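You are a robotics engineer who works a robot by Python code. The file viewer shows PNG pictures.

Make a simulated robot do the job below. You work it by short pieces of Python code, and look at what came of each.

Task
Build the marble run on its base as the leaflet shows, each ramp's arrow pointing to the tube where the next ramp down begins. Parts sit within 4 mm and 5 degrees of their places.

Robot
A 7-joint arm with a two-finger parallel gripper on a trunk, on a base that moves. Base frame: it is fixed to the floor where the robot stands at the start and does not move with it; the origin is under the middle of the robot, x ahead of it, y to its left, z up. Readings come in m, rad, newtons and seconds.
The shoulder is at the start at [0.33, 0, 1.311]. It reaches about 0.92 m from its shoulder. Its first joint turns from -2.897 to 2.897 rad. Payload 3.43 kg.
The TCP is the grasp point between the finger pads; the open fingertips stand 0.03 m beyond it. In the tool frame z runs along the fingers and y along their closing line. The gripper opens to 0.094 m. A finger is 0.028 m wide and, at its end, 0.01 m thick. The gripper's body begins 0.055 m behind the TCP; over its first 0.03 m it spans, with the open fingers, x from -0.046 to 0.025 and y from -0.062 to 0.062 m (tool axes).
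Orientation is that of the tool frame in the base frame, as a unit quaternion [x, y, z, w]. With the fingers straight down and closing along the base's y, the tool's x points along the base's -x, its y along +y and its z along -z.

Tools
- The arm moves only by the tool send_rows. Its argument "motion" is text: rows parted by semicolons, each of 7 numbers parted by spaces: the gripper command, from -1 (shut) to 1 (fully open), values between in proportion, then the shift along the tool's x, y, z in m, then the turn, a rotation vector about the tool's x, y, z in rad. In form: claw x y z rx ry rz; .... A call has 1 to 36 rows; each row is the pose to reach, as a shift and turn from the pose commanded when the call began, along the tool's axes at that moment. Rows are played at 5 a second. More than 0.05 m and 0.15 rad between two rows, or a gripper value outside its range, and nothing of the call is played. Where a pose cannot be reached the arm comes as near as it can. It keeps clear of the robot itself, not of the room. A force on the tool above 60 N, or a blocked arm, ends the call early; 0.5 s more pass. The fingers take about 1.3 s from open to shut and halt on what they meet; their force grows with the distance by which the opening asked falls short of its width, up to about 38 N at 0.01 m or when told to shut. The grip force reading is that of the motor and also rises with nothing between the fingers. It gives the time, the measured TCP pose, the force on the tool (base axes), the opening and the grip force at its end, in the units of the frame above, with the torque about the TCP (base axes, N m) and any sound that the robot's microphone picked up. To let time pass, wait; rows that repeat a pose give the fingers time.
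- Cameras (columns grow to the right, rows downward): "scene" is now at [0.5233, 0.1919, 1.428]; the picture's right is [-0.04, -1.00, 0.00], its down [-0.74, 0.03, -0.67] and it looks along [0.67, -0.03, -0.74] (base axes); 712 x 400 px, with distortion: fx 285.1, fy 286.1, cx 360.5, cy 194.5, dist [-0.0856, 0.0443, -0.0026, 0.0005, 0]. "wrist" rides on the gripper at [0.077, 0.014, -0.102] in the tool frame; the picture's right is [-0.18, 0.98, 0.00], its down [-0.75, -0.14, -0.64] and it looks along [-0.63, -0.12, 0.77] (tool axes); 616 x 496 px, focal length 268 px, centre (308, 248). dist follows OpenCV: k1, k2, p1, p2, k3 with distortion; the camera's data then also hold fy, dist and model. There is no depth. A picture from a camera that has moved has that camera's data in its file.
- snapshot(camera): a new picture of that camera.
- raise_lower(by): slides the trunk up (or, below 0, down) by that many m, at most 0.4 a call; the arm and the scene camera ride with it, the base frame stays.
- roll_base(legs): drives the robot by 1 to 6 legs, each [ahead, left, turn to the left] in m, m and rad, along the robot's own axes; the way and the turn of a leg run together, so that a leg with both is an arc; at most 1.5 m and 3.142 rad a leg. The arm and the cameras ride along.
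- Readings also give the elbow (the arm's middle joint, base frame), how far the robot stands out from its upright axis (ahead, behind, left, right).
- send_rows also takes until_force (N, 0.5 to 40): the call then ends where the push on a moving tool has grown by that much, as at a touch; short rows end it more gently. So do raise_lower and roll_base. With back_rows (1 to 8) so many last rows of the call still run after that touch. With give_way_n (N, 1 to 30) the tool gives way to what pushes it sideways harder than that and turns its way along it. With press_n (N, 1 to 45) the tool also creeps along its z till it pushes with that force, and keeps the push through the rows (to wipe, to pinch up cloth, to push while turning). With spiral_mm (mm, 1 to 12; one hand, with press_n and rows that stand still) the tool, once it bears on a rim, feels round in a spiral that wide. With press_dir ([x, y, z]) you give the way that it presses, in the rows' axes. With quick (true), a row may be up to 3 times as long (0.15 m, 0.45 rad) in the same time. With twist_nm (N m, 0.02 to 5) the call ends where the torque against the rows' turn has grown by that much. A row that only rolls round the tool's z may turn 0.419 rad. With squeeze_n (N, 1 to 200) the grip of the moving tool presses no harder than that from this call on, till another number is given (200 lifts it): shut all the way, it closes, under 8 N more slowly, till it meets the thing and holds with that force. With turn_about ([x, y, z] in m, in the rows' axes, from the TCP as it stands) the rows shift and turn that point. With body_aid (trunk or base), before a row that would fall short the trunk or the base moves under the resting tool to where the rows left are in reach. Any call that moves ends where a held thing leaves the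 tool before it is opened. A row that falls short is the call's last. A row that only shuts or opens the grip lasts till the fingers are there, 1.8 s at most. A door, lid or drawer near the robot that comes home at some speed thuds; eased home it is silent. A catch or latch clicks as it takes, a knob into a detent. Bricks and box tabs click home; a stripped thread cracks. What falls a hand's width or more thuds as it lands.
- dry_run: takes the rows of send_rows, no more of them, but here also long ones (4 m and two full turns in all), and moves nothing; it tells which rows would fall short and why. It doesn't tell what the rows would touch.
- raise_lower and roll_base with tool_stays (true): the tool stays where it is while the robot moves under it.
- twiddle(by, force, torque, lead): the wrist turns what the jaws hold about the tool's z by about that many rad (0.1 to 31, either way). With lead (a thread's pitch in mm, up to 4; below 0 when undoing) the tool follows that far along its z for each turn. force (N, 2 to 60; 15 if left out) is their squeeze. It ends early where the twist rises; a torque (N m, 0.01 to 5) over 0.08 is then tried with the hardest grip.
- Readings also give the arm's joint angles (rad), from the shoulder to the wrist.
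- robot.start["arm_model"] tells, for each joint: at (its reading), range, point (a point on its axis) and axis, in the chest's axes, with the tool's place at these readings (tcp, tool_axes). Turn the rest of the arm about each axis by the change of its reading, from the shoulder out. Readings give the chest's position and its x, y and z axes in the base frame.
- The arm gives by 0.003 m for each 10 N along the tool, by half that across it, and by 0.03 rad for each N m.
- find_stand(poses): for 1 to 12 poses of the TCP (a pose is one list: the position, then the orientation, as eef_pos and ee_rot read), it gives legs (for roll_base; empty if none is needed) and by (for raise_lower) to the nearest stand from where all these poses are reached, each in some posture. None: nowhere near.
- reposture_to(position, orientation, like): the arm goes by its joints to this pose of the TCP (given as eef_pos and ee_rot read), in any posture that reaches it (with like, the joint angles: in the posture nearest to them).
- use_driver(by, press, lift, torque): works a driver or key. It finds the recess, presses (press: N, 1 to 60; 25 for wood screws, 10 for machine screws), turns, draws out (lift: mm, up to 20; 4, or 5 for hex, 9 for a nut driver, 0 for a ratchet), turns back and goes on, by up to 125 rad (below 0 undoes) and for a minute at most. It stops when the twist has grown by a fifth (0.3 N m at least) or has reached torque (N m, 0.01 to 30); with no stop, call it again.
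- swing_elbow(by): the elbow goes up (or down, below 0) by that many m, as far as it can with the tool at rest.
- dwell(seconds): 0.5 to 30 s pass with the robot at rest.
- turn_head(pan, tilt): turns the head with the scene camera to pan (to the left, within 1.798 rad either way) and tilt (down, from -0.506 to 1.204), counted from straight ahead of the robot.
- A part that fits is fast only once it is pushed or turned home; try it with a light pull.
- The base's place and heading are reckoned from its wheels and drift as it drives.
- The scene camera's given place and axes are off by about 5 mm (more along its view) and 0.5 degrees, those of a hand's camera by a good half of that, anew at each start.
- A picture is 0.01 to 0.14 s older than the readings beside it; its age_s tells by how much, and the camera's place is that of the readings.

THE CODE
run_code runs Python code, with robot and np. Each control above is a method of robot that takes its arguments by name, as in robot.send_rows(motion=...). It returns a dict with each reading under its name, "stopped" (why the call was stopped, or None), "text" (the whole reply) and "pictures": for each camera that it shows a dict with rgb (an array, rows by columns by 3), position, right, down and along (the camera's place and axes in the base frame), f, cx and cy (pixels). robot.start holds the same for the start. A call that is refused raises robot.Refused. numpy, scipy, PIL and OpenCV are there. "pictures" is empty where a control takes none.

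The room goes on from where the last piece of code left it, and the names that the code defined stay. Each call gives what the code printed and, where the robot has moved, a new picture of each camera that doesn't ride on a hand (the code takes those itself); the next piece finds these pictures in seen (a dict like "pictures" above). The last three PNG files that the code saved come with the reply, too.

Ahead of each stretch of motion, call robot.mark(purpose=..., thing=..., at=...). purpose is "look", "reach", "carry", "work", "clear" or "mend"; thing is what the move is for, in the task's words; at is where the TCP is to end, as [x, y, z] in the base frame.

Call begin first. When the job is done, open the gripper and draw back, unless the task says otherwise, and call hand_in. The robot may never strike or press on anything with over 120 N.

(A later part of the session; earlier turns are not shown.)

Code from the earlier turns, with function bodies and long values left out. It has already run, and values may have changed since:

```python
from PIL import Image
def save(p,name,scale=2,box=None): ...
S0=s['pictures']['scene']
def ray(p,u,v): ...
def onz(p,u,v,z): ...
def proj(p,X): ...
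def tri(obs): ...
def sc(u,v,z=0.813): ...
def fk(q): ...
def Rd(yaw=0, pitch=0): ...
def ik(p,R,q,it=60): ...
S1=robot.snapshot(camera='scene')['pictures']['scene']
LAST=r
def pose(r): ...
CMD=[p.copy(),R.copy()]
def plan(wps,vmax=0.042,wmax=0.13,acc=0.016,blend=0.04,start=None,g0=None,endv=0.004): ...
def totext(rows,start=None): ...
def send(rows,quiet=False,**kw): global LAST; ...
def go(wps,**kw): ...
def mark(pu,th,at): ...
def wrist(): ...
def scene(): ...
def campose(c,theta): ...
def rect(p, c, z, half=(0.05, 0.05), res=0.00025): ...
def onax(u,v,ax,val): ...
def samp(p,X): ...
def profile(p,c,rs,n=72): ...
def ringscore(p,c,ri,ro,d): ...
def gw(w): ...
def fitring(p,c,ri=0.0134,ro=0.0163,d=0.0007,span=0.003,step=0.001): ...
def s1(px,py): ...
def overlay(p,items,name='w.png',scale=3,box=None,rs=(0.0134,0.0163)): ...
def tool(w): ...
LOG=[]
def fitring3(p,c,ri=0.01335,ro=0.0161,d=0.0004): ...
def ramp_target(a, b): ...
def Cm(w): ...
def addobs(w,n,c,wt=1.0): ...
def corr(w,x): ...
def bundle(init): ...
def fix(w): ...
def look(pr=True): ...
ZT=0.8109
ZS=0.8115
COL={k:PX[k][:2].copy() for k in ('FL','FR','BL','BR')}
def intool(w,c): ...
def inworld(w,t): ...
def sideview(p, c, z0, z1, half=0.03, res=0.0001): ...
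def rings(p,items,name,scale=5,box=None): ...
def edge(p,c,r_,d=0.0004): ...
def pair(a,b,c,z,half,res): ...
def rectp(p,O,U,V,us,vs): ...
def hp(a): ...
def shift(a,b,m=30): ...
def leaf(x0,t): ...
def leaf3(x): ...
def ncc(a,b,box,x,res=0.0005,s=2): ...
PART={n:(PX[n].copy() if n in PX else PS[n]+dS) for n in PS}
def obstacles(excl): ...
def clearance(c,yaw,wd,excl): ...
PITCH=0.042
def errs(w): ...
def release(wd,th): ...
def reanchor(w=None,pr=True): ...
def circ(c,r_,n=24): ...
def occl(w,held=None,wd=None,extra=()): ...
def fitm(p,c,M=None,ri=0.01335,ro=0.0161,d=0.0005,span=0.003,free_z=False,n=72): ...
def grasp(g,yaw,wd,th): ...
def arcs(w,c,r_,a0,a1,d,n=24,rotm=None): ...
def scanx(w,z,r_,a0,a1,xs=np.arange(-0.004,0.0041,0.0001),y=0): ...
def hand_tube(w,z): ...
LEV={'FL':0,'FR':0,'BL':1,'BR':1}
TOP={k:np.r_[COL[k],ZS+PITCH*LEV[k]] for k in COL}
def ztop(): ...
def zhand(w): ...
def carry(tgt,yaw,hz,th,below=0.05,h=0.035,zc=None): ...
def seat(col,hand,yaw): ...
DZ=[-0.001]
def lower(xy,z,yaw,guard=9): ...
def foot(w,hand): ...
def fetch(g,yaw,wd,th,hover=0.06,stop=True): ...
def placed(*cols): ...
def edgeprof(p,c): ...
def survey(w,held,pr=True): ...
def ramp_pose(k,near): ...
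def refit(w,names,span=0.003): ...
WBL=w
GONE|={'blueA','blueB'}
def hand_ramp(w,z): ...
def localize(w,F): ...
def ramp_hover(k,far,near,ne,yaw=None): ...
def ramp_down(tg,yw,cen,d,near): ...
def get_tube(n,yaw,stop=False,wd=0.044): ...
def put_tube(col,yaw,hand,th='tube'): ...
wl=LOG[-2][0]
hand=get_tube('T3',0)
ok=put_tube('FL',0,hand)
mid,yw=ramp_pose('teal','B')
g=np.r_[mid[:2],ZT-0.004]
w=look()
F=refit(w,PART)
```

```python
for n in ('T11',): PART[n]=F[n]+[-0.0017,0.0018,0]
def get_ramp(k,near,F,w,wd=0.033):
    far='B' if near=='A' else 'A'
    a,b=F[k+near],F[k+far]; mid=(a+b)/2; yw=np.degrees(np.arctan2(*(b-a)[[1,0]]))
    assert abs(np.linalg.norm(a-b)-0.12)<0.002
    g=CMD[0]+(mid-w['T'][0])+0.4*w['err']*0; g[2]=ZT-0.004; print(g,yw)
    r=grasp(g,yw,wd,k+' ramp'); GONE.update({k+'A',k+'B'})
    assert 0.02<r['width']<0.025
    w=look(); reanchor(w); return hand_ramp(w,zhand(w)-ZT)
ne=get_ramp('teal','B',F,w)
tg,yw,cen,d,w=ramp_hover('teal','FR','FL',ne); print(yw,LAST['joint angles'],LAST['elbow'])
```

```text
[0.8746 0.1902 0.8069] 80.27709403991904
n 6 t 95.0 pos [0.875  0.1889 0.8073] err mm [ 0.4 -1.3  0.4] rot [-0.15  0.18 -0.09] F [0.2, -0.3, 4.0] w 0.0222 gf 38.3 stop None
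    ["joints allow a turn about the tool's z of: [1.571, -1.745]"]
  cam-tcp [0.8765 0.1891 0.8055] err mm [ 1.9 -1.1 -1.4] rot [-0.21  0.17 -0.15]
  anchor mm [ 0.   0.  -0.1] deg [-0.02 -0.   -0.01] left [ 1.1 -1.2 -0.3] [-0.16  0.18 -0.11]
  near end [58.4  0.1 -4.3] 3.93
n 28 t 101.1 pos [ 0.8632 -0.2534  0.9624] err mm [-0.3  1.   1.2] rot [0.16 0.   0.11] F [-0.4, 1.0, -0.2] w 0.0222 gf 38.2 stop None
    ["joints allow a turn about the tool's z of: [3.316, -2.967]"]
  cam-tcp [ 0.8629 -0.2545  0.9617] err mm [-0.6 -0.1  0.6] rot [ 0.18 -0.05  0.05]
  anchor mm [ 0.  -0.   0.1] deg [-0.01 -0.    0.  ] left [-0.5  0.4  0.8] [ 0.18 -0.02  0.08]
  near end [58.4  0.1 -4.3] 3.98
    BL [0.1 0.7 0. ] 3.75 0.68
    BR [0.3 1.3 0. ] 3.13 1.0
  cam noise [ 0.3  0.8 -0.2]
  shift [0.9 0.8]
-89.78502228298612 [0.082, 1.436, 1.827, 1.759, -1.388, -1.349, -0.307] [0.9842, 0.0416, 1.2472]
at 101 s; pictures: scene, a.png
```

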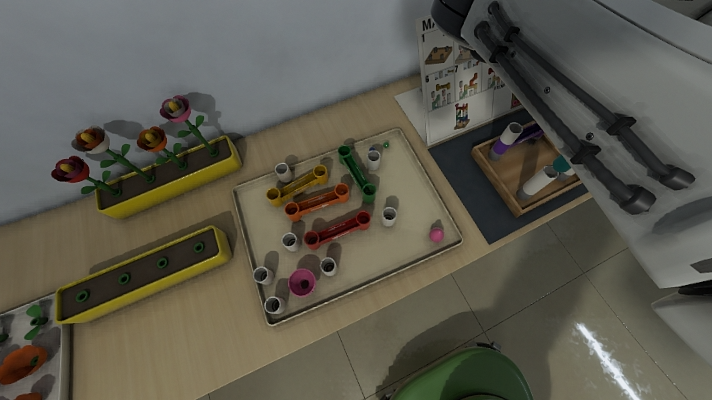

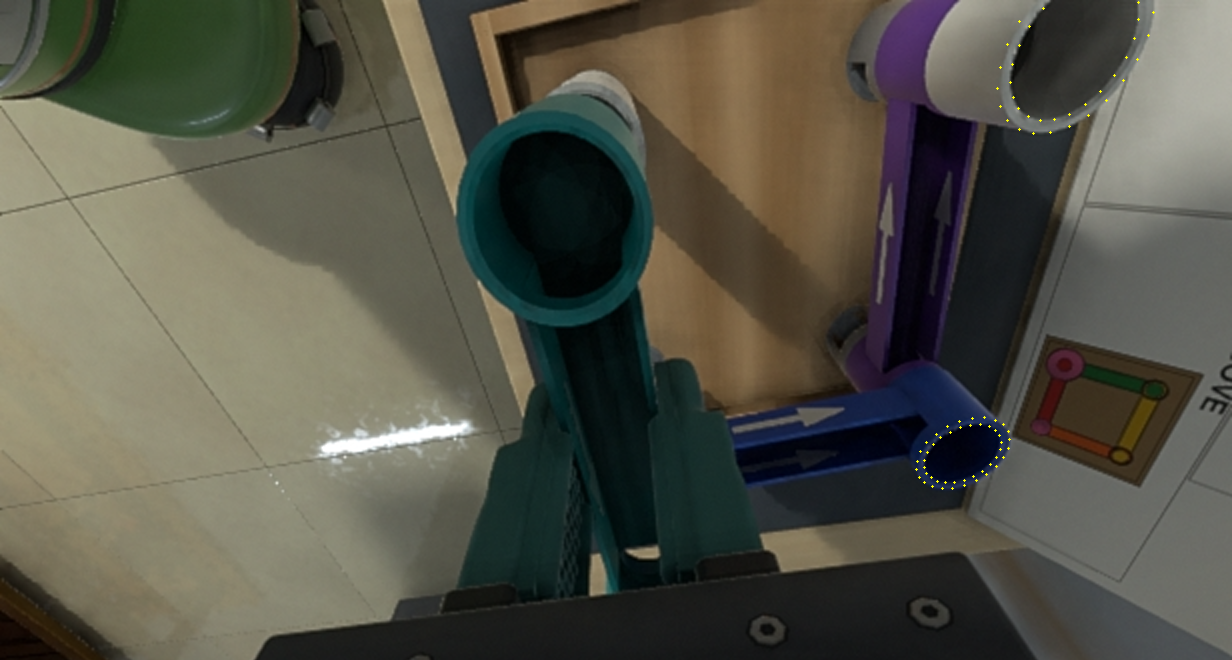

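```python
def ramp_down(tg,yw,cen,d,near,gain=0.6):
    assert np.linalg.norm(d[:2])<0.004
    r=lower(CMD[0][:2]+gain*d[:2],tg[2]+DZ[0],yw)
    w=look(); top=inworld(w,cen); dz=(top[2]+r['eef_pos'][2]-cen[2])/2-TOP[near][2]-PITCH
    print('  above home mm',round(dz*1e3,1),'torque',r['wrist_torque']); hand_ramp(w,cen[2]); save(w,'w.png',2,(0,0,616,330))
    return (not r['stopped']) and dz<0.002
print(LAST['robot x, y, heading'],LAST['chest position'],LAST['chest axes'],LAST['head pan, tilt'])
ok=ramp_down(tg,yw,cen,d,'FL'); print(ok)
```

```text
[0.2921, 0.1018, 0.016] [0.6219, 0.1055, 1.3056] [[1.0, 0.0062, -0.0002], [-0.0062, 1.0, 0.0], [0.0002, 0.0, 1.0]] [-0.449, 1.15]
n 11 t 103.4 pos [ 0.8643 -0.2535  0.9316] err mm [0.3 0.4 0.1] rot [ 0.32 -0.16  0.11] F [0.1, -0.1, 2.3] w 0.0222 gf 38.6 stop None
    ["joints allow a turn about the tool's z of: [3.316, -3.142]"]
  cam-tcp [ 0.8618 -0.2532  0.9318] err mm [-2.2  0.7  0.3] rot [ 0.19 -0.16  0.09]
  above home mm -1.5 torque [0.05, -0.04, -0.04]
  near end [58.4  0.1 -4.3] 3.93
True
at 103 s; pictures: scene, w.png
```

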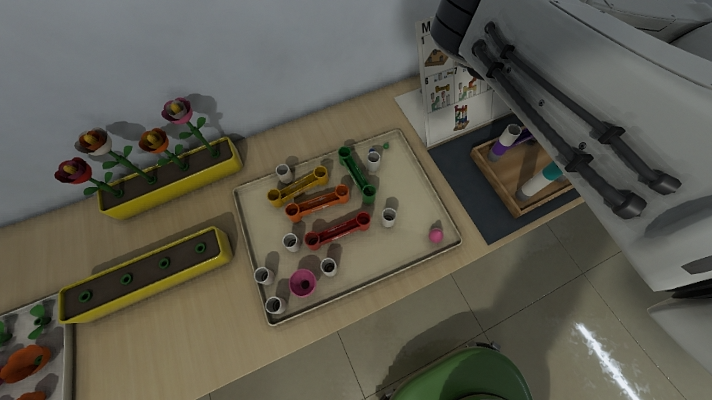

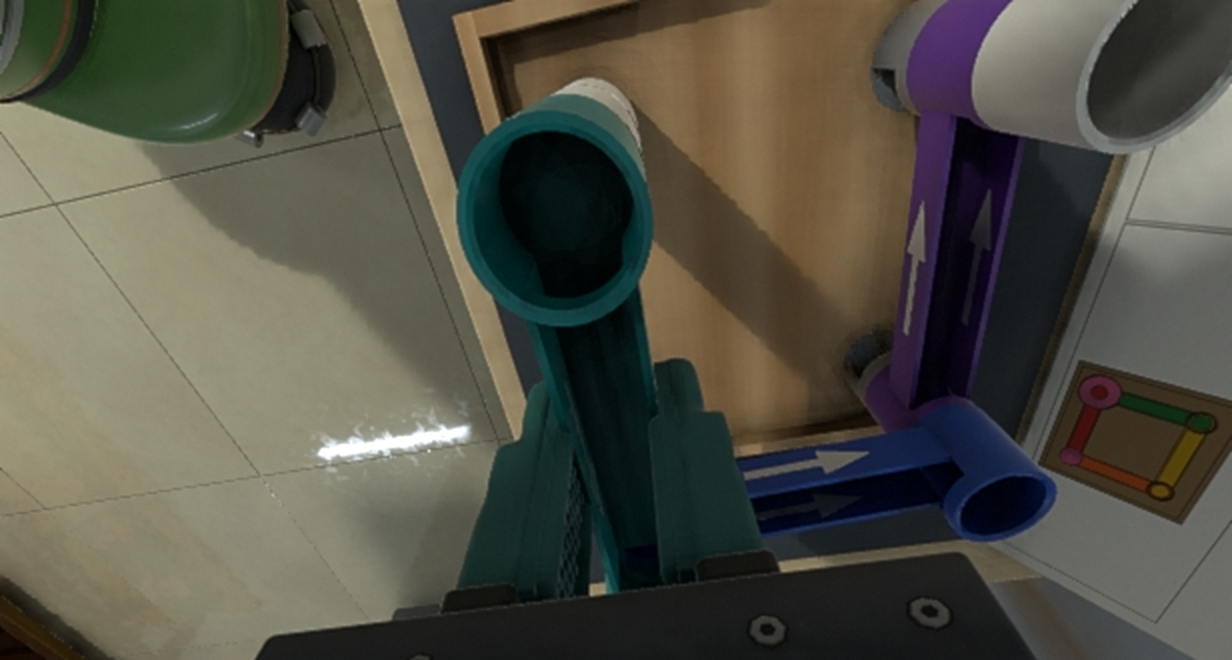

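```python
def put_tube(col,yaw,hand,th='tube',gain=0.55):
    tg=seat(col,hand,yaw)
    r=carry(tg,yaw,hand[2],th); assert not r['stopped'] and r['width']>0.028
    w=look(); reanchor(w); hand=hand_tube(w,hand[2])
    F=survey(w,[(hand,0.0162,hand[2],hand[2]+PITCH),(hand,0.013,hand[2],hand[2]+0.05)])
    overlay(w,[f[0] for f in F.values()],'a.png',scale=2,box=(0,0,616,330))
    tocam=w['position']-F[col][0]; tocam[2]=0; tocam/=np.linalg.norm(tocam)
    d=F[col][0]-0.0004*tocam-foot(w,hand); print('  shift',(d*1e3).round(1))
    assert np.linalg.norm(d[:2])<0.004 and F[col][1]>2.0
    r=lower(CMD[0][:2]+gain*d[:2],tg[2]+DZ[0],yaw)
    w=look(); top=inworld(w,hand); dz=(top[2]+r['eef_pos'][2]-hand[2])/2-TOP[col][2]-PITCH
    print('  top off',((top-TOP[col])*1e3).round(1),'above home mm',round(dz*1e3,1)); hand_tube(w,hand[2]); save(w,'w.png',2,(0,0,616,330))
    return (not r['stopped']) and dz<0.002
release(0.044,'teal ramp'); placed('FL','FR')
hand=get_tube('T2',-90)
ok=put_tube('BR',-90,hand); print(ok)
```

```text
n 1 t 104.4 pos [ 0.8641 -0.2533  0.9322] err mm [0.1 0.6 0.7] rot [ 0.08 -0.08 -0.05] F [0.4, 1.3, -0.5] w 0.0441 gf 0.1 stop None
    ['mean force: [0.28, -0.05, 1.7]', "joints allow a turn about the tool's z of: [3.316, -3.142]"]
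T2 clearance 25.3
n 19 t 109.3 pos [1.0964 0.0937 0.8124] err mm [-1.3  0.9 -0.5] rot [0.08 0.08 0.16] F [0.6, -0.2, 1.3] w 0.0305 gf 38.2 stop None
    ["joints allow a turn about the tool's z of: [2.094, -4.363]"]
  cam-tcp [1.0948 0.0924 0.812 ] err mm [-2.9 -0.5 -0.9] rot [ 0.23 -0.02  0.18]
  anchor mm [-0.2 -0.2 -0.1] deg [0.   0.01 0.01] left [-1.8  0.4 -0.5] [0.15 0.02 0.16]
  hand x 0.4 1.0 0.7 z 1.6
n 16 t 113.0 pos [ 0.9828 -0.3179  0.9822] err mm [-0.9 -1.3  0.1] rot [0.08 0.08 0.16] F [0.5, 0.0, 0.0] w 0.0305 gf 38.3 stop None
    ["joints allow a turn about the tool's z of: [2.793, -3.142]"]
  cam-tcp [ 0.9818 -0.318   0.9812] err mm [-1.9 -1.4 -0.8] rot [0.   0.08 0.19]
  anchor mm [-0.1 -0.1  0.2] deg [ 0.    0.01 -0.01] left [-1.3 -1.3 -0.5] [0.04 0.07 0.19]
  hand x 0.2 0.9 1.0 z 1.6
    FR [1.7 0.5 0. ] 3.42 1.0
    BR [-0.2  0.3  0. ] 2.99 0.62
  shift [  1.7   1.1 -38.2]
n 14 t 115.9 pos [ 0.9847 -0.3149  0.9387] err mm [0.1 1.2 1.3] rot [0.08 0.08 0.16] F [0.0, -0.7, 0.4] w 0.0305 gf 38.0 stop None
    ["joints allow a turn about the tool's z of: [2.793, -3.142]"]
  cam-tcp [ 0.9837 -0.3161  0.9374] err mm [-0.9 -0.   0.1] rot [0.14 0.02 0.23]
  top off [-0.   0.7 40.4] above home mm -1.0
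  hand x 0.2 0.9 0.8 z 1.6
True
at 116 s; pictures: scene, a.png, w.png
```

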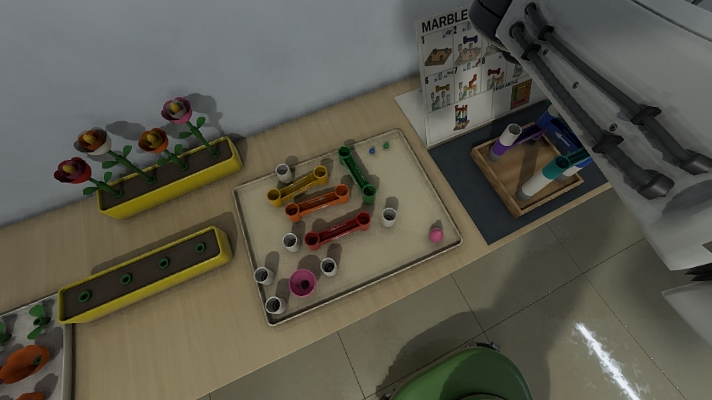

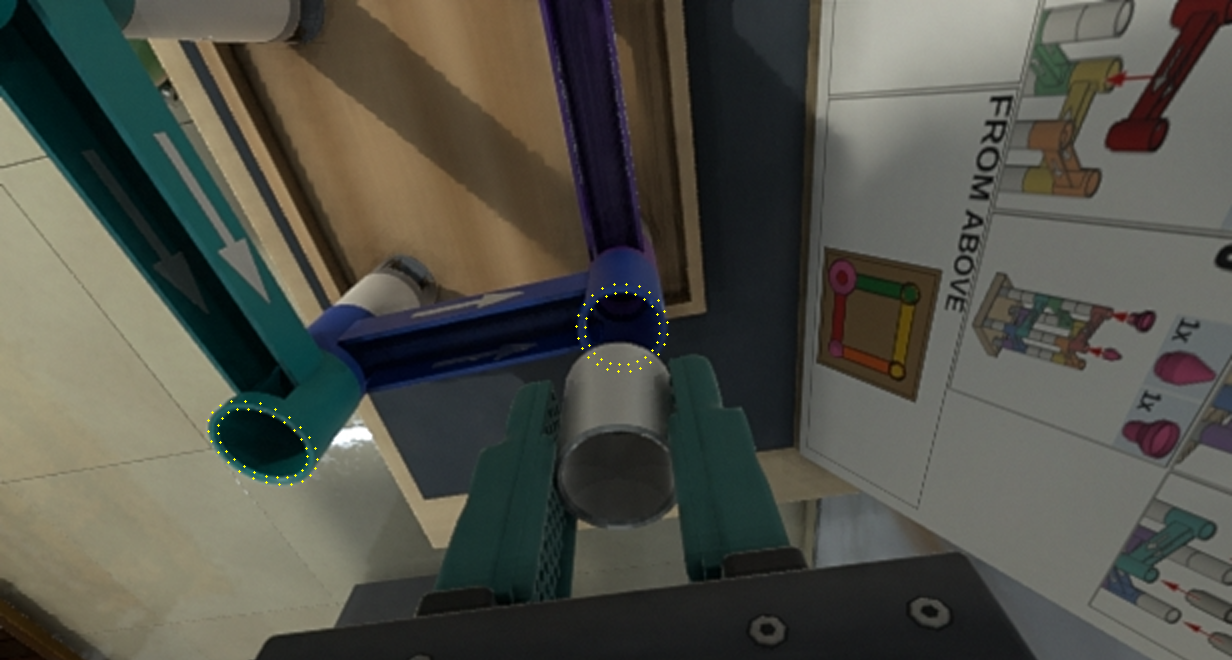

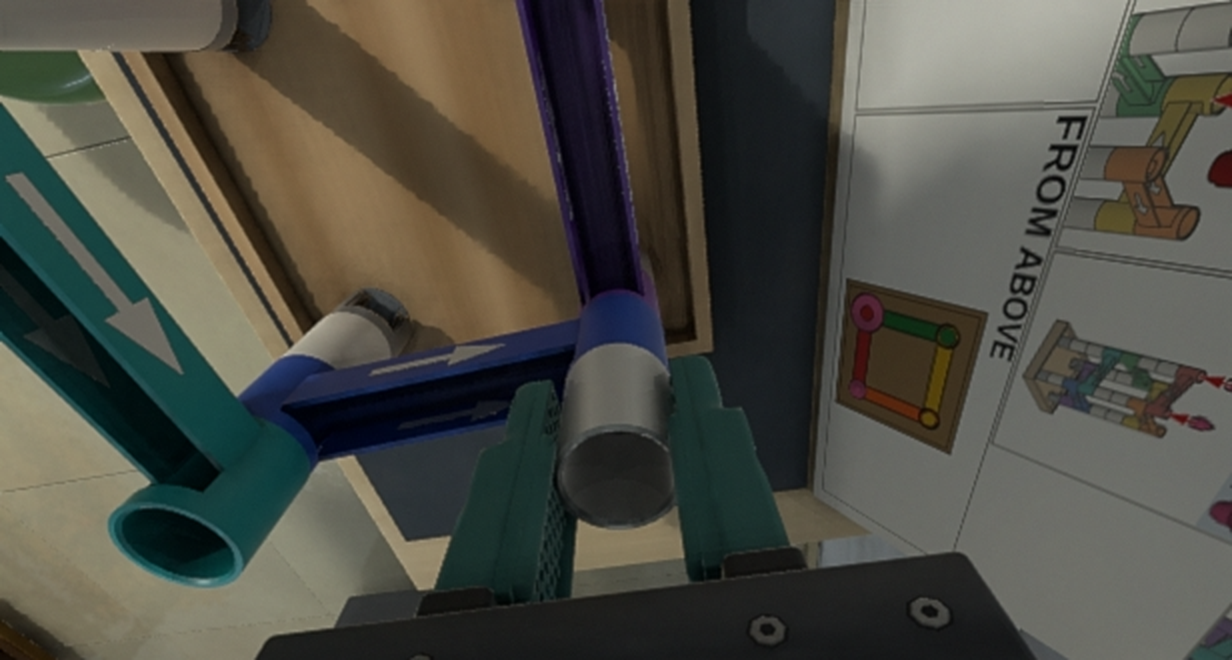

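```python
def placed(*cols):
    for c in cols: LEV[c]+=1
    for c in TOP: TOP[c]=np.r_[COL[c],ZS+0.0417*LEV[c]]
release(0.044,'tube'); placed('BR')
hand=get_tube('T7',-75)
ok=put_tube('BL',-75,hand); print(ok)
```

```text
n 1 t 116.7 pos [ 0.9849 -0.3149  0.9383] err mm [0.3 1.2 0.9] rot [0.08 0.08 0.16] F [-0.1, -0.5, -0.6] w 0.0443 gf 0.1 stop None
    ['mean force: [-0.1, -0.29, 0.39]', "joints allow a turn about the tool's z of: [2.793, -3.142]"]
T7 clearance 18.2
n 19 t 122.2 pos [0.9492 0.1256 0.8149] err mm [-2.1 -0.7  2. ] rot [0.23 0.11 0.11] F [-0.2, -0.8, 1.2] w 0.0313 gf 38.7 stop None
    ["joints allow a turn about the tool's z of: [2.967, -4.363]"]
  cam-tcp [0.9494 0.1264 0.8138] err mm [-1.9  0.1  0.9] rot [ 0.11 -0.03  0.08]
  anchor mm [-0.2 -0.1  0.2] deg [0.04 0.02 0.01] left [-1.8 -0.3  1.1] [0.12 0.02 0.08]
  hand x -0.2 0.2 -0.2 z 2.9
n 14 t 125.4 pos [ 0.9852 -0.1947  0.9844] err mm [2.  1.  1.6] rot [ 0.25 -0.05 -0.05] F [0.6, 0.2, -0.6] w 0.0313 gf 38.2 stop None
    ["joints allow a turn about the tool's z of: [3.142, -2.967]"]
  cam-tcp [ 0.9845 -0.1953  0.9841] err mm [1.3 0.4 1.4] rot [ 0.04 -0.05  0.04]
  anchor mm [0.1 0.  0.1] deg [0.02 0.01 0.  ] left [1.5 0.7 1.4] [ 0.13 -0.06 -0.  ]
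  hand x -0.5 0.1 0.0 z 2.9
    FL [ 0.8 -0.8  0. ] 3.6 1.0
    FR [-0.8 -1.7  0. ] 2.83 0.54
    BL [ 0.3 -1.   0. ] 3.02 0.61
  shift [ -0.9  -2.1 -40.4]
n 14 t 128.4 pos [ 0.9823 -0.1966  0.9405] err mm [-0.6  0.3  2.4] rot [ 0.25 -0.05  0.11] F [-0.2, -0.7, 3.3] w 0.0313 gf 38.6 stop None
    ["joints allow a turn about the tool's z of: [3.142, -3.142]"]
  cam-tcp [ 0.9823 -0.1972  0.9393] err mm [-0.5 -0.4  1.2] rot [ 0.12 -0.14  0.09]
  top off [-0.9 -1.3 41.5] above home mm 0.1
  hand x -0.6 0.0 0.0 z 2.9
True
at 128 s; pictures: scene, a.png, w.png
```

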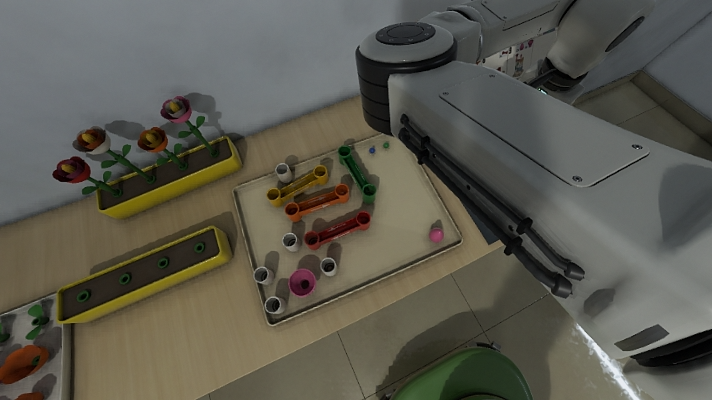

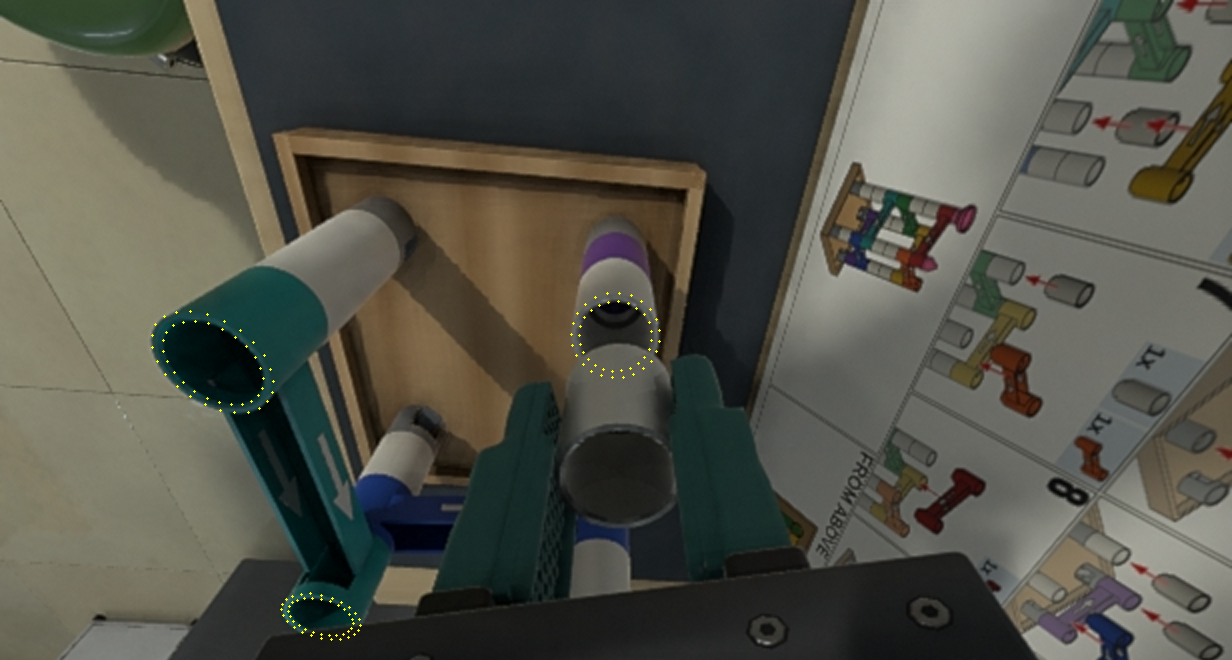

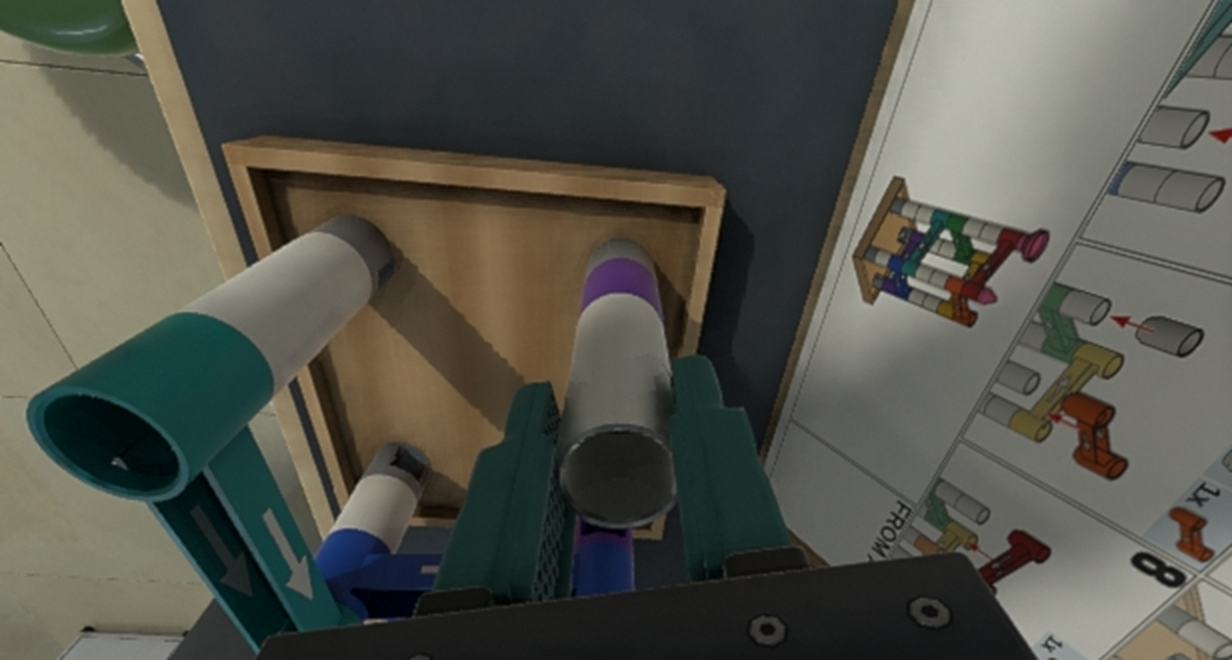

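```python
release(0.044,'tube'); placed('BL')
def get_ramp_direct(k,near,wd=0.037,turn=0):
    mid,yw=ramp_pose(k,near); yw+=turn; g=np.r_[mid[:2],ZT-0.004]
    print(k,mid,yw,'clearance',round(clearance(mid,yw,wd,{k+'A',k+'B'})*1e3,1))
    r=fetch(g,yw,wd,k+' ramp',stop=False); GONE.update({k+'A',k+'B'})
    assert 0.02<r['width']<0.025 and not r['stopped']
    w=look(); reanchor(w); save(w,'b.png',2,(0,0,616,330)); return hand_ramp(w,zhand(w)-ZT)
ne=get_ramp_direct('green','B')
tg,yw,cen,d,w=ramp_hover('green','BL','FL',ne); print(yw,LAST['joint angles'],LAST['elbow'])
```

```text
n 1 t 129.4 pos [ 0.9835 -0.1959  0.9396] err mm [0.6 1.  1.5] rot [ 0.25 -0.05  0.11] F [0.1, -0.4, -0.7] w 0.044 gf 0.1 stop None
    ['mean force: [0.15, 0.16, 2.05]', "joints allow a turn about the tool's z of: [3.142, -3.142]"]
green [1.0822 0.1459 0.8109] 4.086975471909289 clearance 8.3
n 20 t 134.3 pos [1.0831 0.1461 0.8089] err mm [0.9 0.2 2. ] rot [-0.23 -0.01 -0.07] F [-0.7, -0.6, 1.2] w 0.0221 gf 37.6 stop None
    ["joints allow a turn about the tool's z of: [3.665, -2.967]"]
  cam-tcp [1.0814 0.1452 0.8084] err mm [-0.8 -0.7  1.5] rot [-0.22 -0.02 -0.08]
  anchor mm [-0.1  0.1  0.4] deg [-0.04  0.01 -0.02] left [ 0.1 -0.2  1.5] [-0.19 -0.02 -0.06]
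  near end [59.2 -0.2 -3. ] 3.71
n 15 t 137.7 pos [ 0.9227 -0.1936  1.0033] err mm [ 0.2  2.4 -0.3] rot [-0.    0.11  0.19] F [1.1, -1.1, -0.2] w 0.0221 gf 38.2 stop None
    ["joints allow a turn about the tool's z of: [4.712, -1.396]"]
  cam-tcp [ 0.9218 -0.1941  1.0049] err mm [-0.7  1.9  1.3] rot [0.18 0.14 0.19]
  anchor mm [-0.1  0.3  0.1] deg [-0.01  0.01  0.01] left [-0.2  1.8  0.3] [0.09 0.12 0.18]
  near end [59.3 -0.2 -3. ] 3.57
    FR [-0.5 -0.5  0. ] 3.47 1.0
    BR [0.  0.4 0. ] 2.8 1.0
  cam noise [-0.6  0.6  0.9]
  shift [ 0.2 -1.4]
0.039269965827543274 [-0.176, 1.204, 1.527, 1.838, -1.229, -1.705, -1.627] [0.9722, 0.1305, 1.1799]
at 138 s; pictures: scene, b.png, a.png
```

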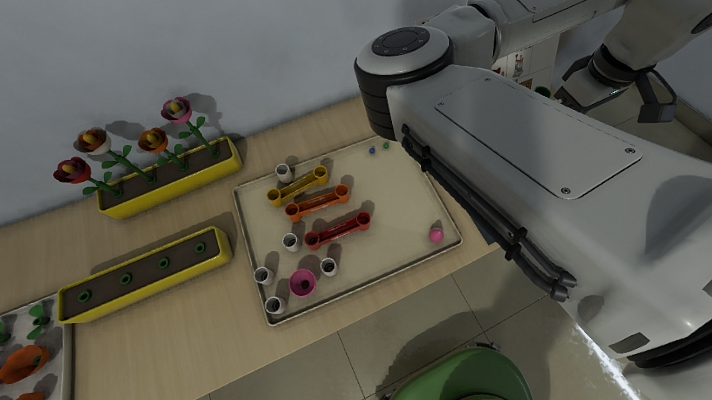

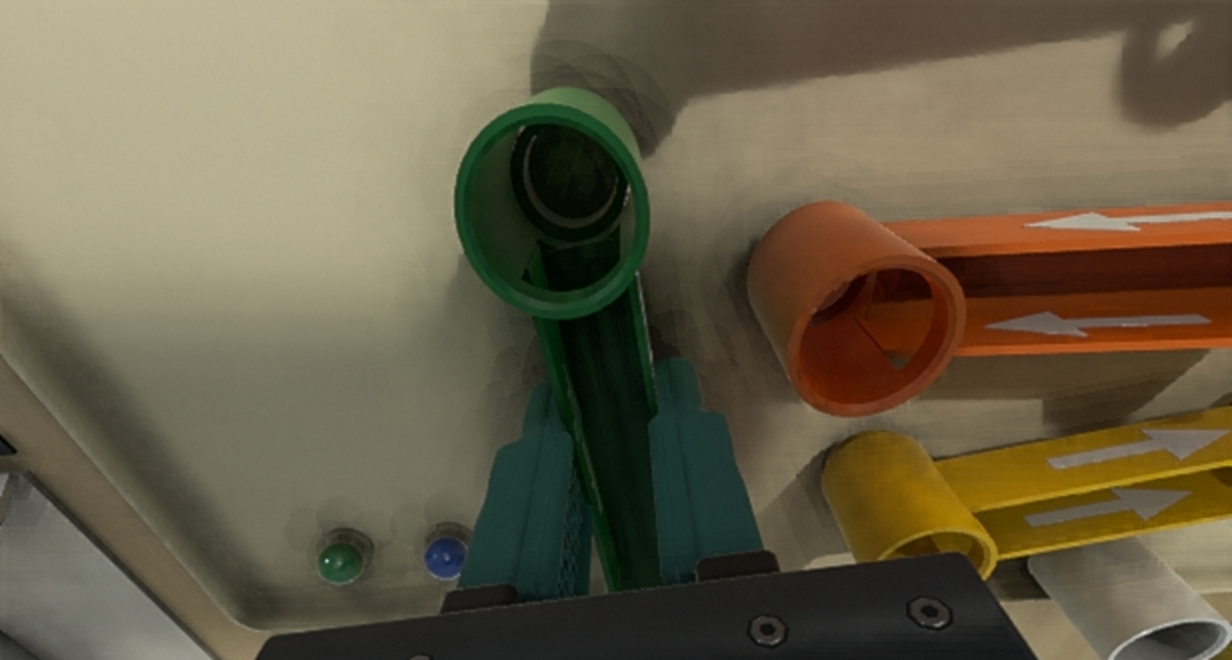

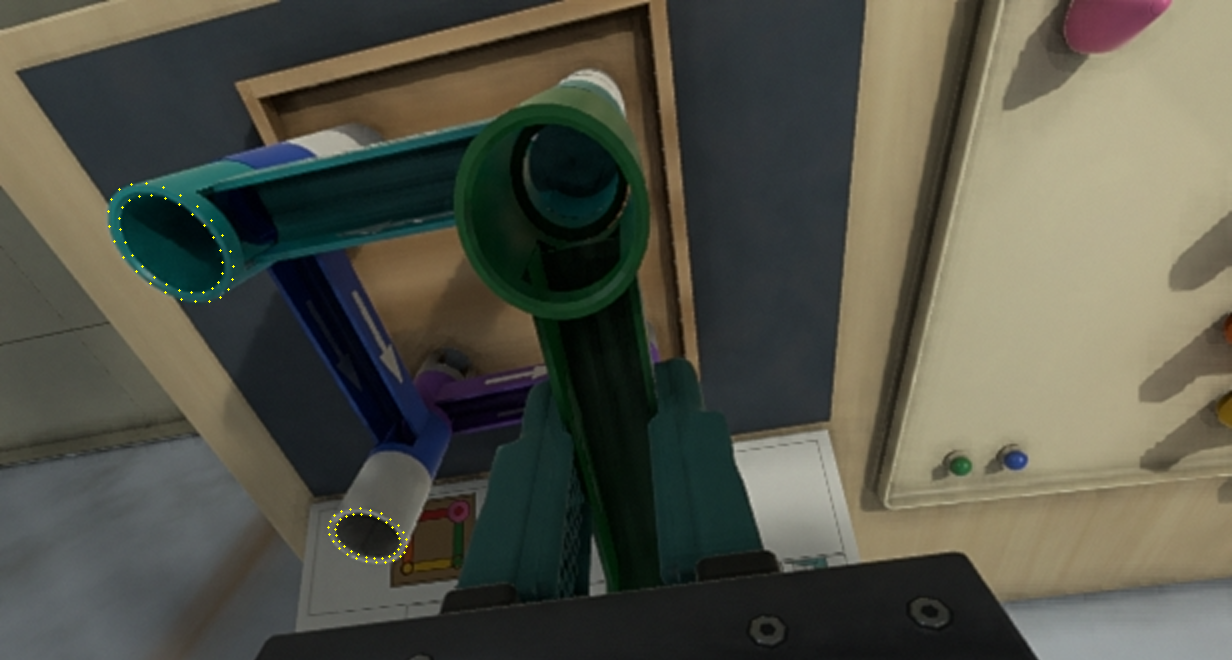

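```python
ok=ramp_down(tg,yw,cen,d,'FL',0.7); print(ok)
for n,(a,b) in dict(pinkflower=((537,213),(352,215)),orange=((492,243),(306,277)),boxFR=((591,305),(481,313)),boxBR=((589,283),(458,274)),leaf=((560,240),(402,244))).items():
    print(n,tri([(S0,a[0]/2,a[1]/2),(S1,b[0]/2,b[1]/2)]))
print(PART['T1'])
```

```text
n 11 t 140.0 pos [ 0.9225 -0.1968  0.975 ] err mm [-0.1 -0.1  1.1] rot [-0.11 -0.    0.08] F [-0.8, 0.3, 5.1] w 0.0221 gf 38.3 stop None
    ["joints allow a turn about the tool's z of: [4.712, -1.571]"]
  cam-tcp [ 0.9235 -0.1967  0.9763] err mm [ 0.9 -0.1  2.4] rot [-0.18  0.09  0.11]
  above home mm 0.1 torque [-0.06, -0.07, 0.03]
  near end [59.3 -0.2 -3. ] 3.8
True
pinkflower (array([1.2852, 0.4396, 0.9785]), [0.0024, 0.0024])
orange (array([1.2677, 0.5129, 0.9412]), [0.0013, 0.0013])
boxFR (array([1.2088, 0.371 , 0.8624]), [0.0046, 0.0046])
boxBR (array([1.2913, 0.3868, 0.8415]), [0.0039, 0.0039])
leaf (array([1.26  , 0.4091, 0.9469]), [0.004, 0.004])
[1.1611 0.3049 0.8109]
at 140 s; pictures: scene, w.png
```

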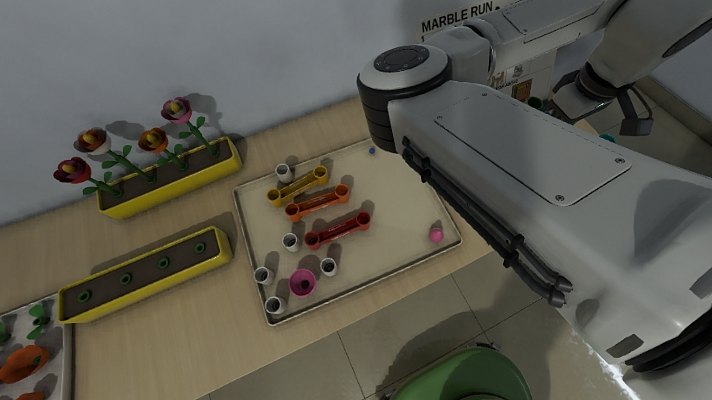

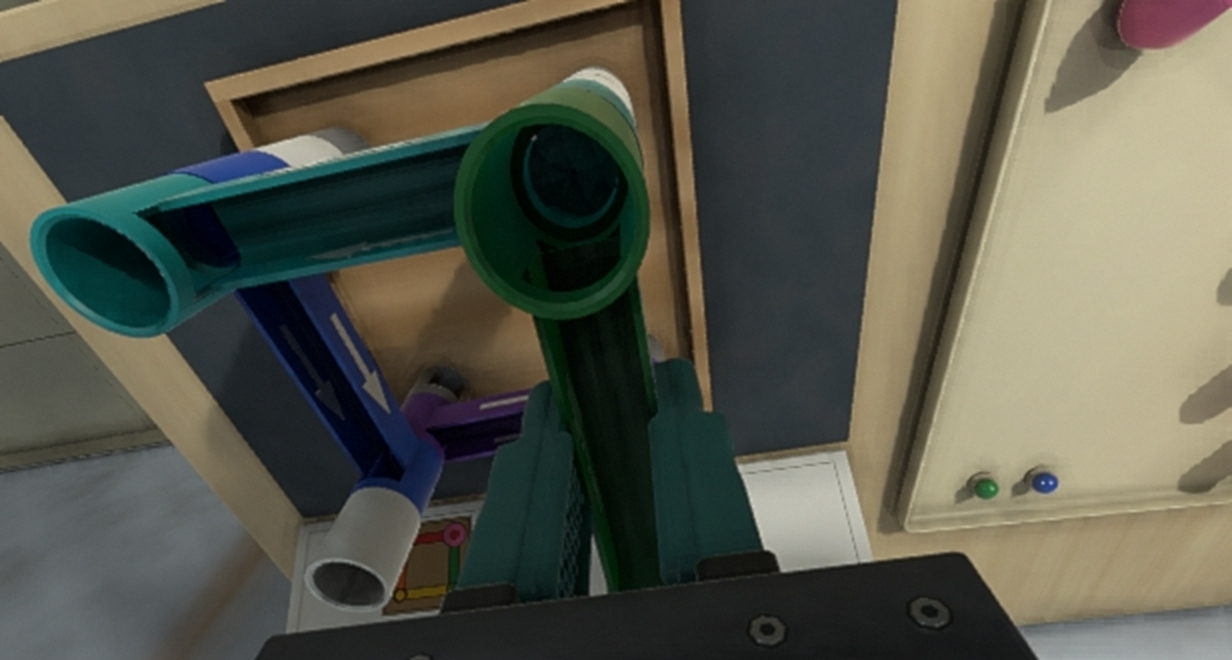

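```python
release(0.044,'green ramp'); placed('FL','BL')
t=PART['T1']
txt=robot.dry_run(motion=totext([(CMD[0]+[0,0,0.06],Rd(0),0),(np.r_[t[:2],0.93],Rd(0),0),(np.r_[t[:2],0.812],Rd(0),0)]))['text']; print(txt); assert 'every row' in txt
hand=get_tube('T1',0)
ok=put_tube('BR',0,hand); print(ok)
```

```text
n 1 t 141.2 pos [ 0.9229 -0.1967  0.9746] err mm [ 0.3 -0.   0.7] rot [-0.11  0.11  0.08] F [-0.6, -0.4, 0.8] w 0.0441 gf 0.1 stop None
    ['mean force: [-0.44, -0.26, 0.48]', "joints allow a turn about the tool's z of: [4.712, -1.571]"]
every row is in reach
T1 clearance 22.1
n 22 t 146.7 pos [1.1597 0.3061 0.8125] err mm [-1.4  1.2 -0.4] rot [ 0.   -0.11  0.11] F [0.8, 0.1, 0.7] w 0.031 gf 37.9 stop None
    ["joints allow a turn about the tool's z of: [2.967, -2.967]"]
  cam-tcp [1.1598 0.305  0.8121] err mm [-1.3  0.1 -0.8] rot [ 0.16 -0.04  0.01]
  anchor mm [-0.2  0.1 -0.2] deg [0.   0.01 0.02] left [-1.1  0.5 -0.4] [ 0.08 -0.08  0.04]
  hand x -1.0 -0.3 -0.5 z 1.6
n 22 t 151.5 pos [ 0.9838 -0.3155  1.0216] err mm [ 0.6  0.4 -1.6] rot [ 0.   -0.11  0.11] F [-0.1, -0.7, 0.4] w 0.031 gf 38.2 stop None
    ["joints allow a turn about the tool's z of: [4.363, -1.571]"]
  cam-tcp [ 0.9844 -0.3161  1.0225] err mm [ 1.2 -0.1 -0.7] rot [ 0.15 -0.18  0.05]
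  anchor mm [ 0.1 -0.1 -0.1] deg [ 0.   -0.01  0.02] left [ 0.8  0.2 -1.1] [ 0.08 -0.14  0.06]
  hand x -1.2 -0.5 -0.6 z 1.6
    BL [ 1.6 -0.7  0. ] 4.01 1.0
    BR [ 1.1 -0.3  0. ] 3.33 0.62
  shift [ -0.   -0.4 -38.3]
n 14 t 154.4 pos [ 0.9842 -0.3162  0.9796] err mm [0.9 0.  1.1] rot [0.   0.   0.11] F [0.8, 0.5, 5.6] w 0.031 gf 38.4 stop None
    ["joints allow a turn about the tool's z of: [4.363, -1.571]"]
  cam-tcp [ 0.9839 -0.315   0.98  ] err mm [0.5 1.2 1.5] rot [ 0.1  -0.03  0.07]
  top off [ 0.8  0.9 41.8] above home mm -0.4
  hand x -1.1 -1.9 -0.1 z 1.6
True
at 154 s; pictures: scene, a.png, w.png
```

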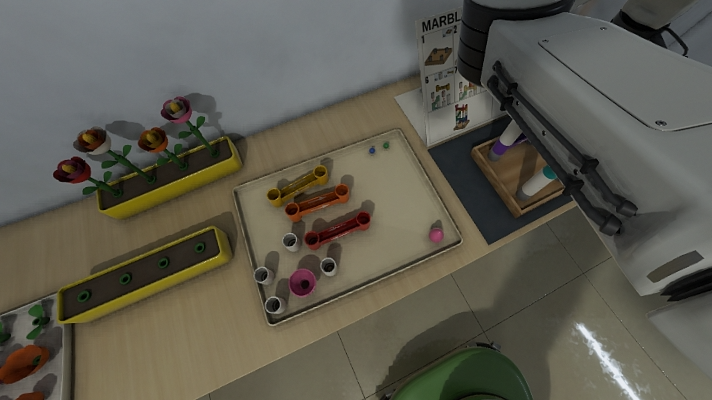

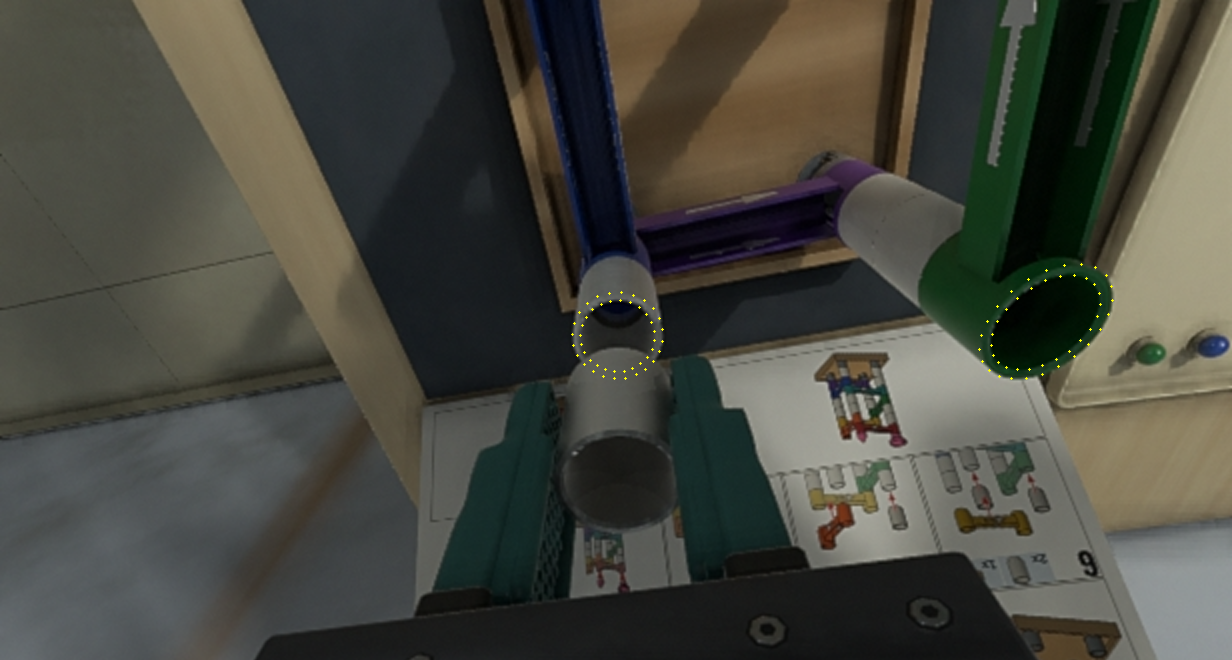

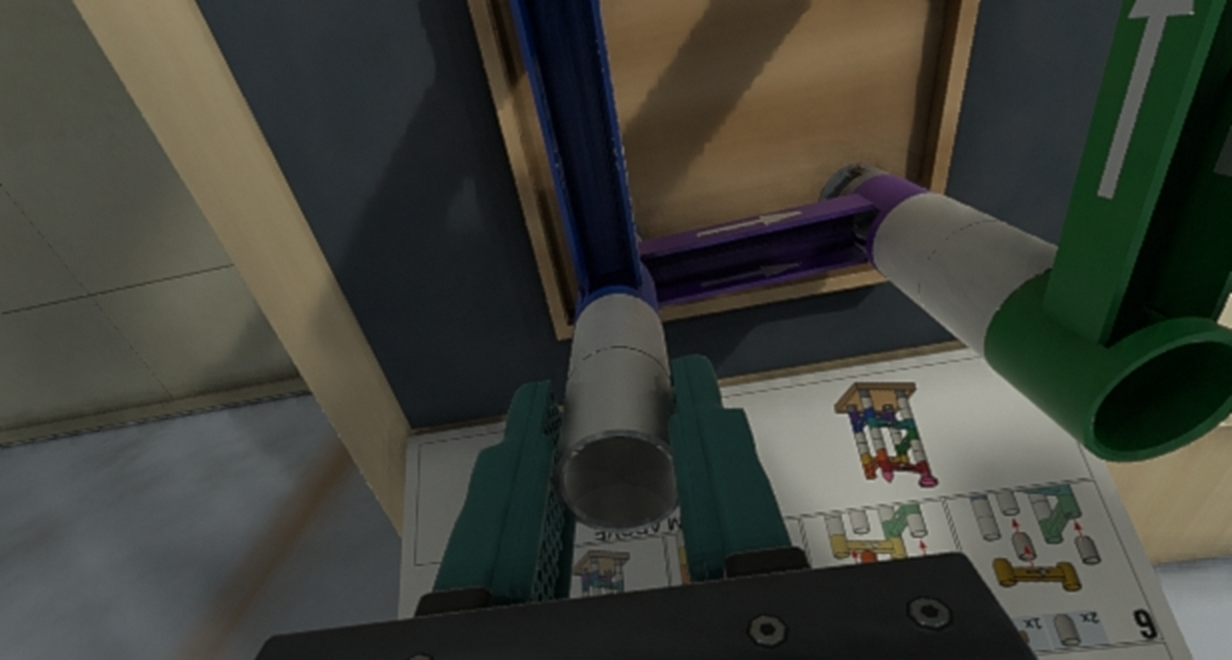

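```python
for i,(w_,r_,cp,cr) in enumerate(LOG):
    if isinstance(w_,dict) and 'T' in w_: print(i,w_['T'][0].round(3),end='; ')
wa_=[l[0] for l in LOG if np.linalg.norm(l[0]['T'][0]-[0.926,0.0292,0.8722])<0.001][0]
wb_=[l[0] for l in LOG if np.linalg.norm(l[0]['T'][0]-[0.8602,-0.1951,0.9429])<0.001][0]
rows=[]
for z in (0.768,0.772,0.776,0.780):
    rows.append(np.hstack([rect(x,(0.87,0.0),z,(0.045,0.04),0.00025) for x in (wa_,wb_)]))
Image.fromarray(np.vstack([np.hstack(rows[:2]),np.hstack(rows[2:])])).save('a.png')
print(); print(onz(WBL,1190/2.5,190/2.5,0.82),onz(WBL,1140/2.5,470/2.5,0.82),onz(WBL,940/2.5,150/2.5,0.775))
```

```text
0 [0.99  0.075 0.888]; 1 [0.988 0.072 0.807]; 2 [0.988 0.072 0.807]; 3 [ 0.986 -0.254  0.884]; 4 [ 0.985 -0.254  0.884]; 5 [ 0.985 -0.258  0.853]; 6 [ 0.985 -0.258  0.853]; 7 [ 0.984 -0.259  0.849]; 8 [ 0.984 -0.259  0.849]; 9 [ 0.984 -0.259  0.849]; 10 [ 0.984 -0.257  0.851]; 11 [ 0.983 -0.259  0.852]; 12 [ 0.985 -0.259  0.854]; 13 [ 0.983 -0.258  0.849]; 14 [0.926 0.029 0.872]; 15 [0.925 0.028 0.813]; 16 [ 0.861 -0.315  0.899]; 17 [ 0.863 -0.317  0.856]; 18 [0.964 0.024 0.814]; 19 [ 0.861 -0.198  0.895]; 20 [ 0.862 -0.197  0.856]; 21 [1.071 0.394 0.879]; 22 [1.071 0.392 0.808]; 23 [ 0.924 -0.317  0.918]; 24 [ 0.924 -0.316  0.892]; 25 [1.02  0.016 0.812]; 26 [ 0.984 -0.197  0.943]; 27 [ 0.983 -0.197  0.897]; 28 [1.092 0.017 0.813]; 29 [ 0.86  -0.195  0.943]; 30 [ 0.864 -0.196  0.897]; 31 [0.876 0.192 0.881]; 32 [0.877 0.189 0.806]; 33 [ 0.863 -0.254  0.962]; 34 [ 0.862 -0.253  0.932]; 35 [1.095 0.092 0.812]; 36 [ 0.982 -0.318  0.981]; 37 [ 0.984 -0.316  0.937]; 38 [0.949 0.126 0.814]; 39 [ 0.984 -0.195  0.984]; 40 [ 0.982 -0.197  0.939]; 41 [1.081 0.145 0.808]; 42 [ 0.922 -0.194  1.005]; 43 [ 0.923 -0.197  0.976]; 44 [1.16  0.305 0.812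]; 45 [ 0.984 -0.316  1.023]; 46 [ 0.984 -0.315  0.98 ]; 
[1.0232 0.4842 0.82  ] [1.0858 0.4871 0.82  ] [1.0148 0.4431 0.775 ]
at 154 s; pictures: a.png
```

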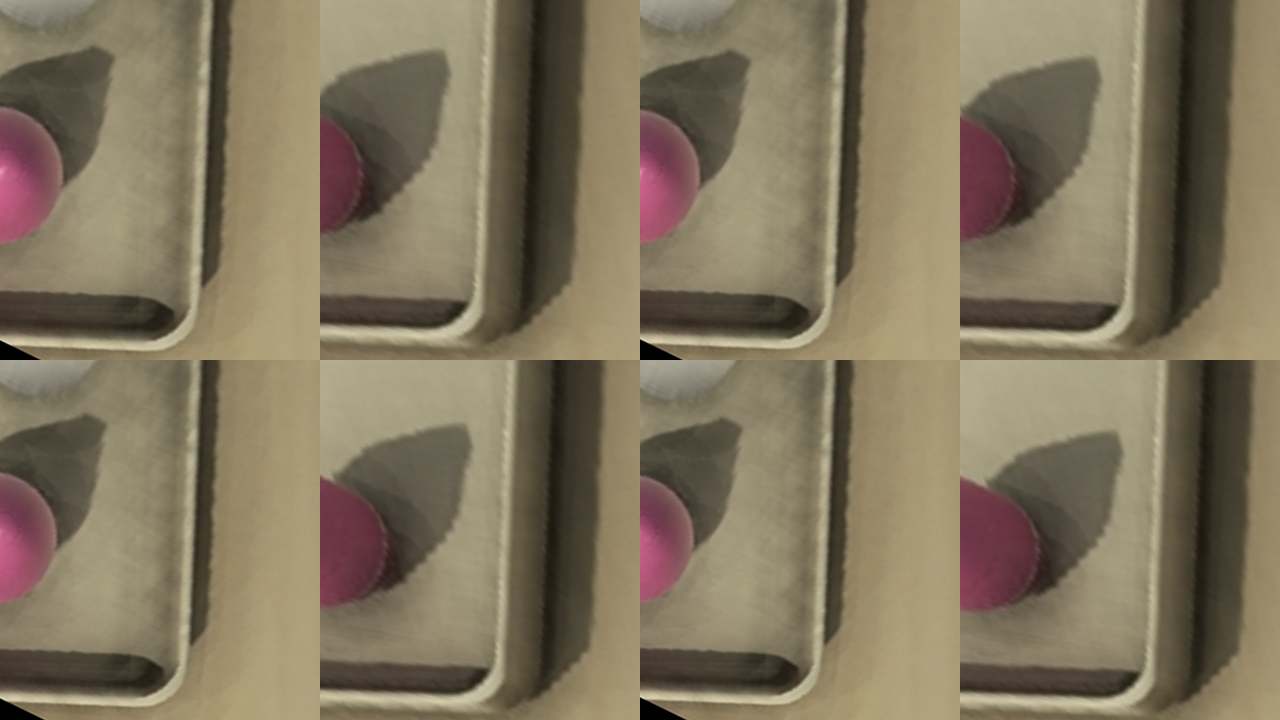

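```python
release(0.044,'tube'); placed('BR')
n0=len(LOG)
hand=get_tube('T9',0,stop=True)
WT9=LOG[n0][0]; F=refit(WT9,['T10','T11','T8','redA','orangeA','yellowA'],0.004)
ok=put_tube('FR',0,hand); print(ok)
```

```text
n 1 t 155.6 pos [ 0.9845 -0.3163  0.9791] err mm [ 1.2 -0.1  0.6] rot [0.   0.   0.11] F [-0.3, -0.9, 0.4] w 0.0441 gf 0.2 stop None
    ['mean force: [-0.15, -0.19, 0.84]', "joints allow a turn about the tool's z of: [4.363, -1.571]"]
T9 clearance 18.5
n 23 t 160.6 pos [0.9463 0.4287 0.8701] err mm [-0.1  3.3 -0.8] rot [0.   0.   0.11] F [0.1, -0.5, -0.1] w 0.0441 gf 0.1 stop None
    ["joints allow a turn about the tool's z of: [2.967, -3.665]"]
  cam-tcp [0.9461 0.4282 0.8692] err mm [-0.3  2.8 -1.7] rot [0.22 0.09 0.08]
  anchor mm [ 0.1  0.2 -0.2] deg [-0.   -0.01  0.02] left [-0.1  2.8 -1.1] [0.11 0.06 0.07]
  seen [ 0.2 -0.6  0. ] 3.5676429492416206 1.0
n 6 t 163.1 pos [0.9488 0.4224 0.8128] err mm [ 2.   0.1 -0.1] rot [-0.11  0.    0.11] F [-0.9, 0.4, 1.3] w 0.0309 gf 37.9 stop None
    ["joints allow a turn about the tool's z of: [2.967, -3.665]"]
  cam-tcp [0.9486 0.4223 0.8133] err mm [ 1.9 -0.1  0.4] rot [ 0.12  0.15 -0.04]
  anchor mm [0. 0. 0.] deg [ 0.01  0.   -0.02] left [ 1.8 -0.   0.1] [-0.01  0.08  0.05]
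  hand x 0.9 1.5 1.1 z 2.1
    T10 [0.8808 0.4215] [ 0.2 -0.8] 4.43 1.0
    T11 [0.9066 0.2926] [0.4 0.5] 3.22 1.0
    T8 [0.9903 0.3461] [ 0.3 -0. ] 2.67 0.58
    redA [0.9735 0.3027] [0.2 0.9] 2.82 1.0
n 24 t 168.4 pos [ 0.8646 -0.3158  1.0226] err mm [-0.2  0.2 -1.1] rot [-0.11  0.    0.11] F [-0.1, -0.2, -0.4] w 0.0309 gf 38.3 stop None
    ["joints allow a turn about the tool's z of: [4.712, -1.396]"]
  cam-tcp [ 0.8631 -0.3154  1.023 ] err mm [-1.7  0.6 -0.7] rot [ 0.04 -0.01  0.03]
  anchor mm [-0.2  0.2  0. ] deg [ 0.02 -0.    0.  ] left [-0.7  0.3 -0.8] [-0.06 -0.    0.07]
  hand x 0.8 1.3 1.5 z 2.1
    FL [-0.3 -0.4  0. ] 3.73 1.0
    FR [-0.4  0.2  0. ] 3.23 0.57
  shift [  1.9  -0.5 -38.3]
n 14 t 171.3 pos [ 0.8661 -0.3167  0.98  ] err mm [ 0.5 -0.6  1. ] rot [-0.11  0.11  0.11] F [-0.9, 1.5, 6.2] w 0.0309 gf 37.7 stop None
    ["joints allow a turn about the tool's z of: [4.712, -1.396]"]
  cam-tcp [ 0.8664 -0.3173  0.9796] err mm [ 0.8 -1.1  0.6] rot [0.07 0.12 0.01]
  top off [ 1.4 -1.3 40.9] above home mm -0.9
  hand x 0.7 1.1 1.2 z 2.1
True
at 171 s; pictures: scene, b.png, a.png, w.png
```

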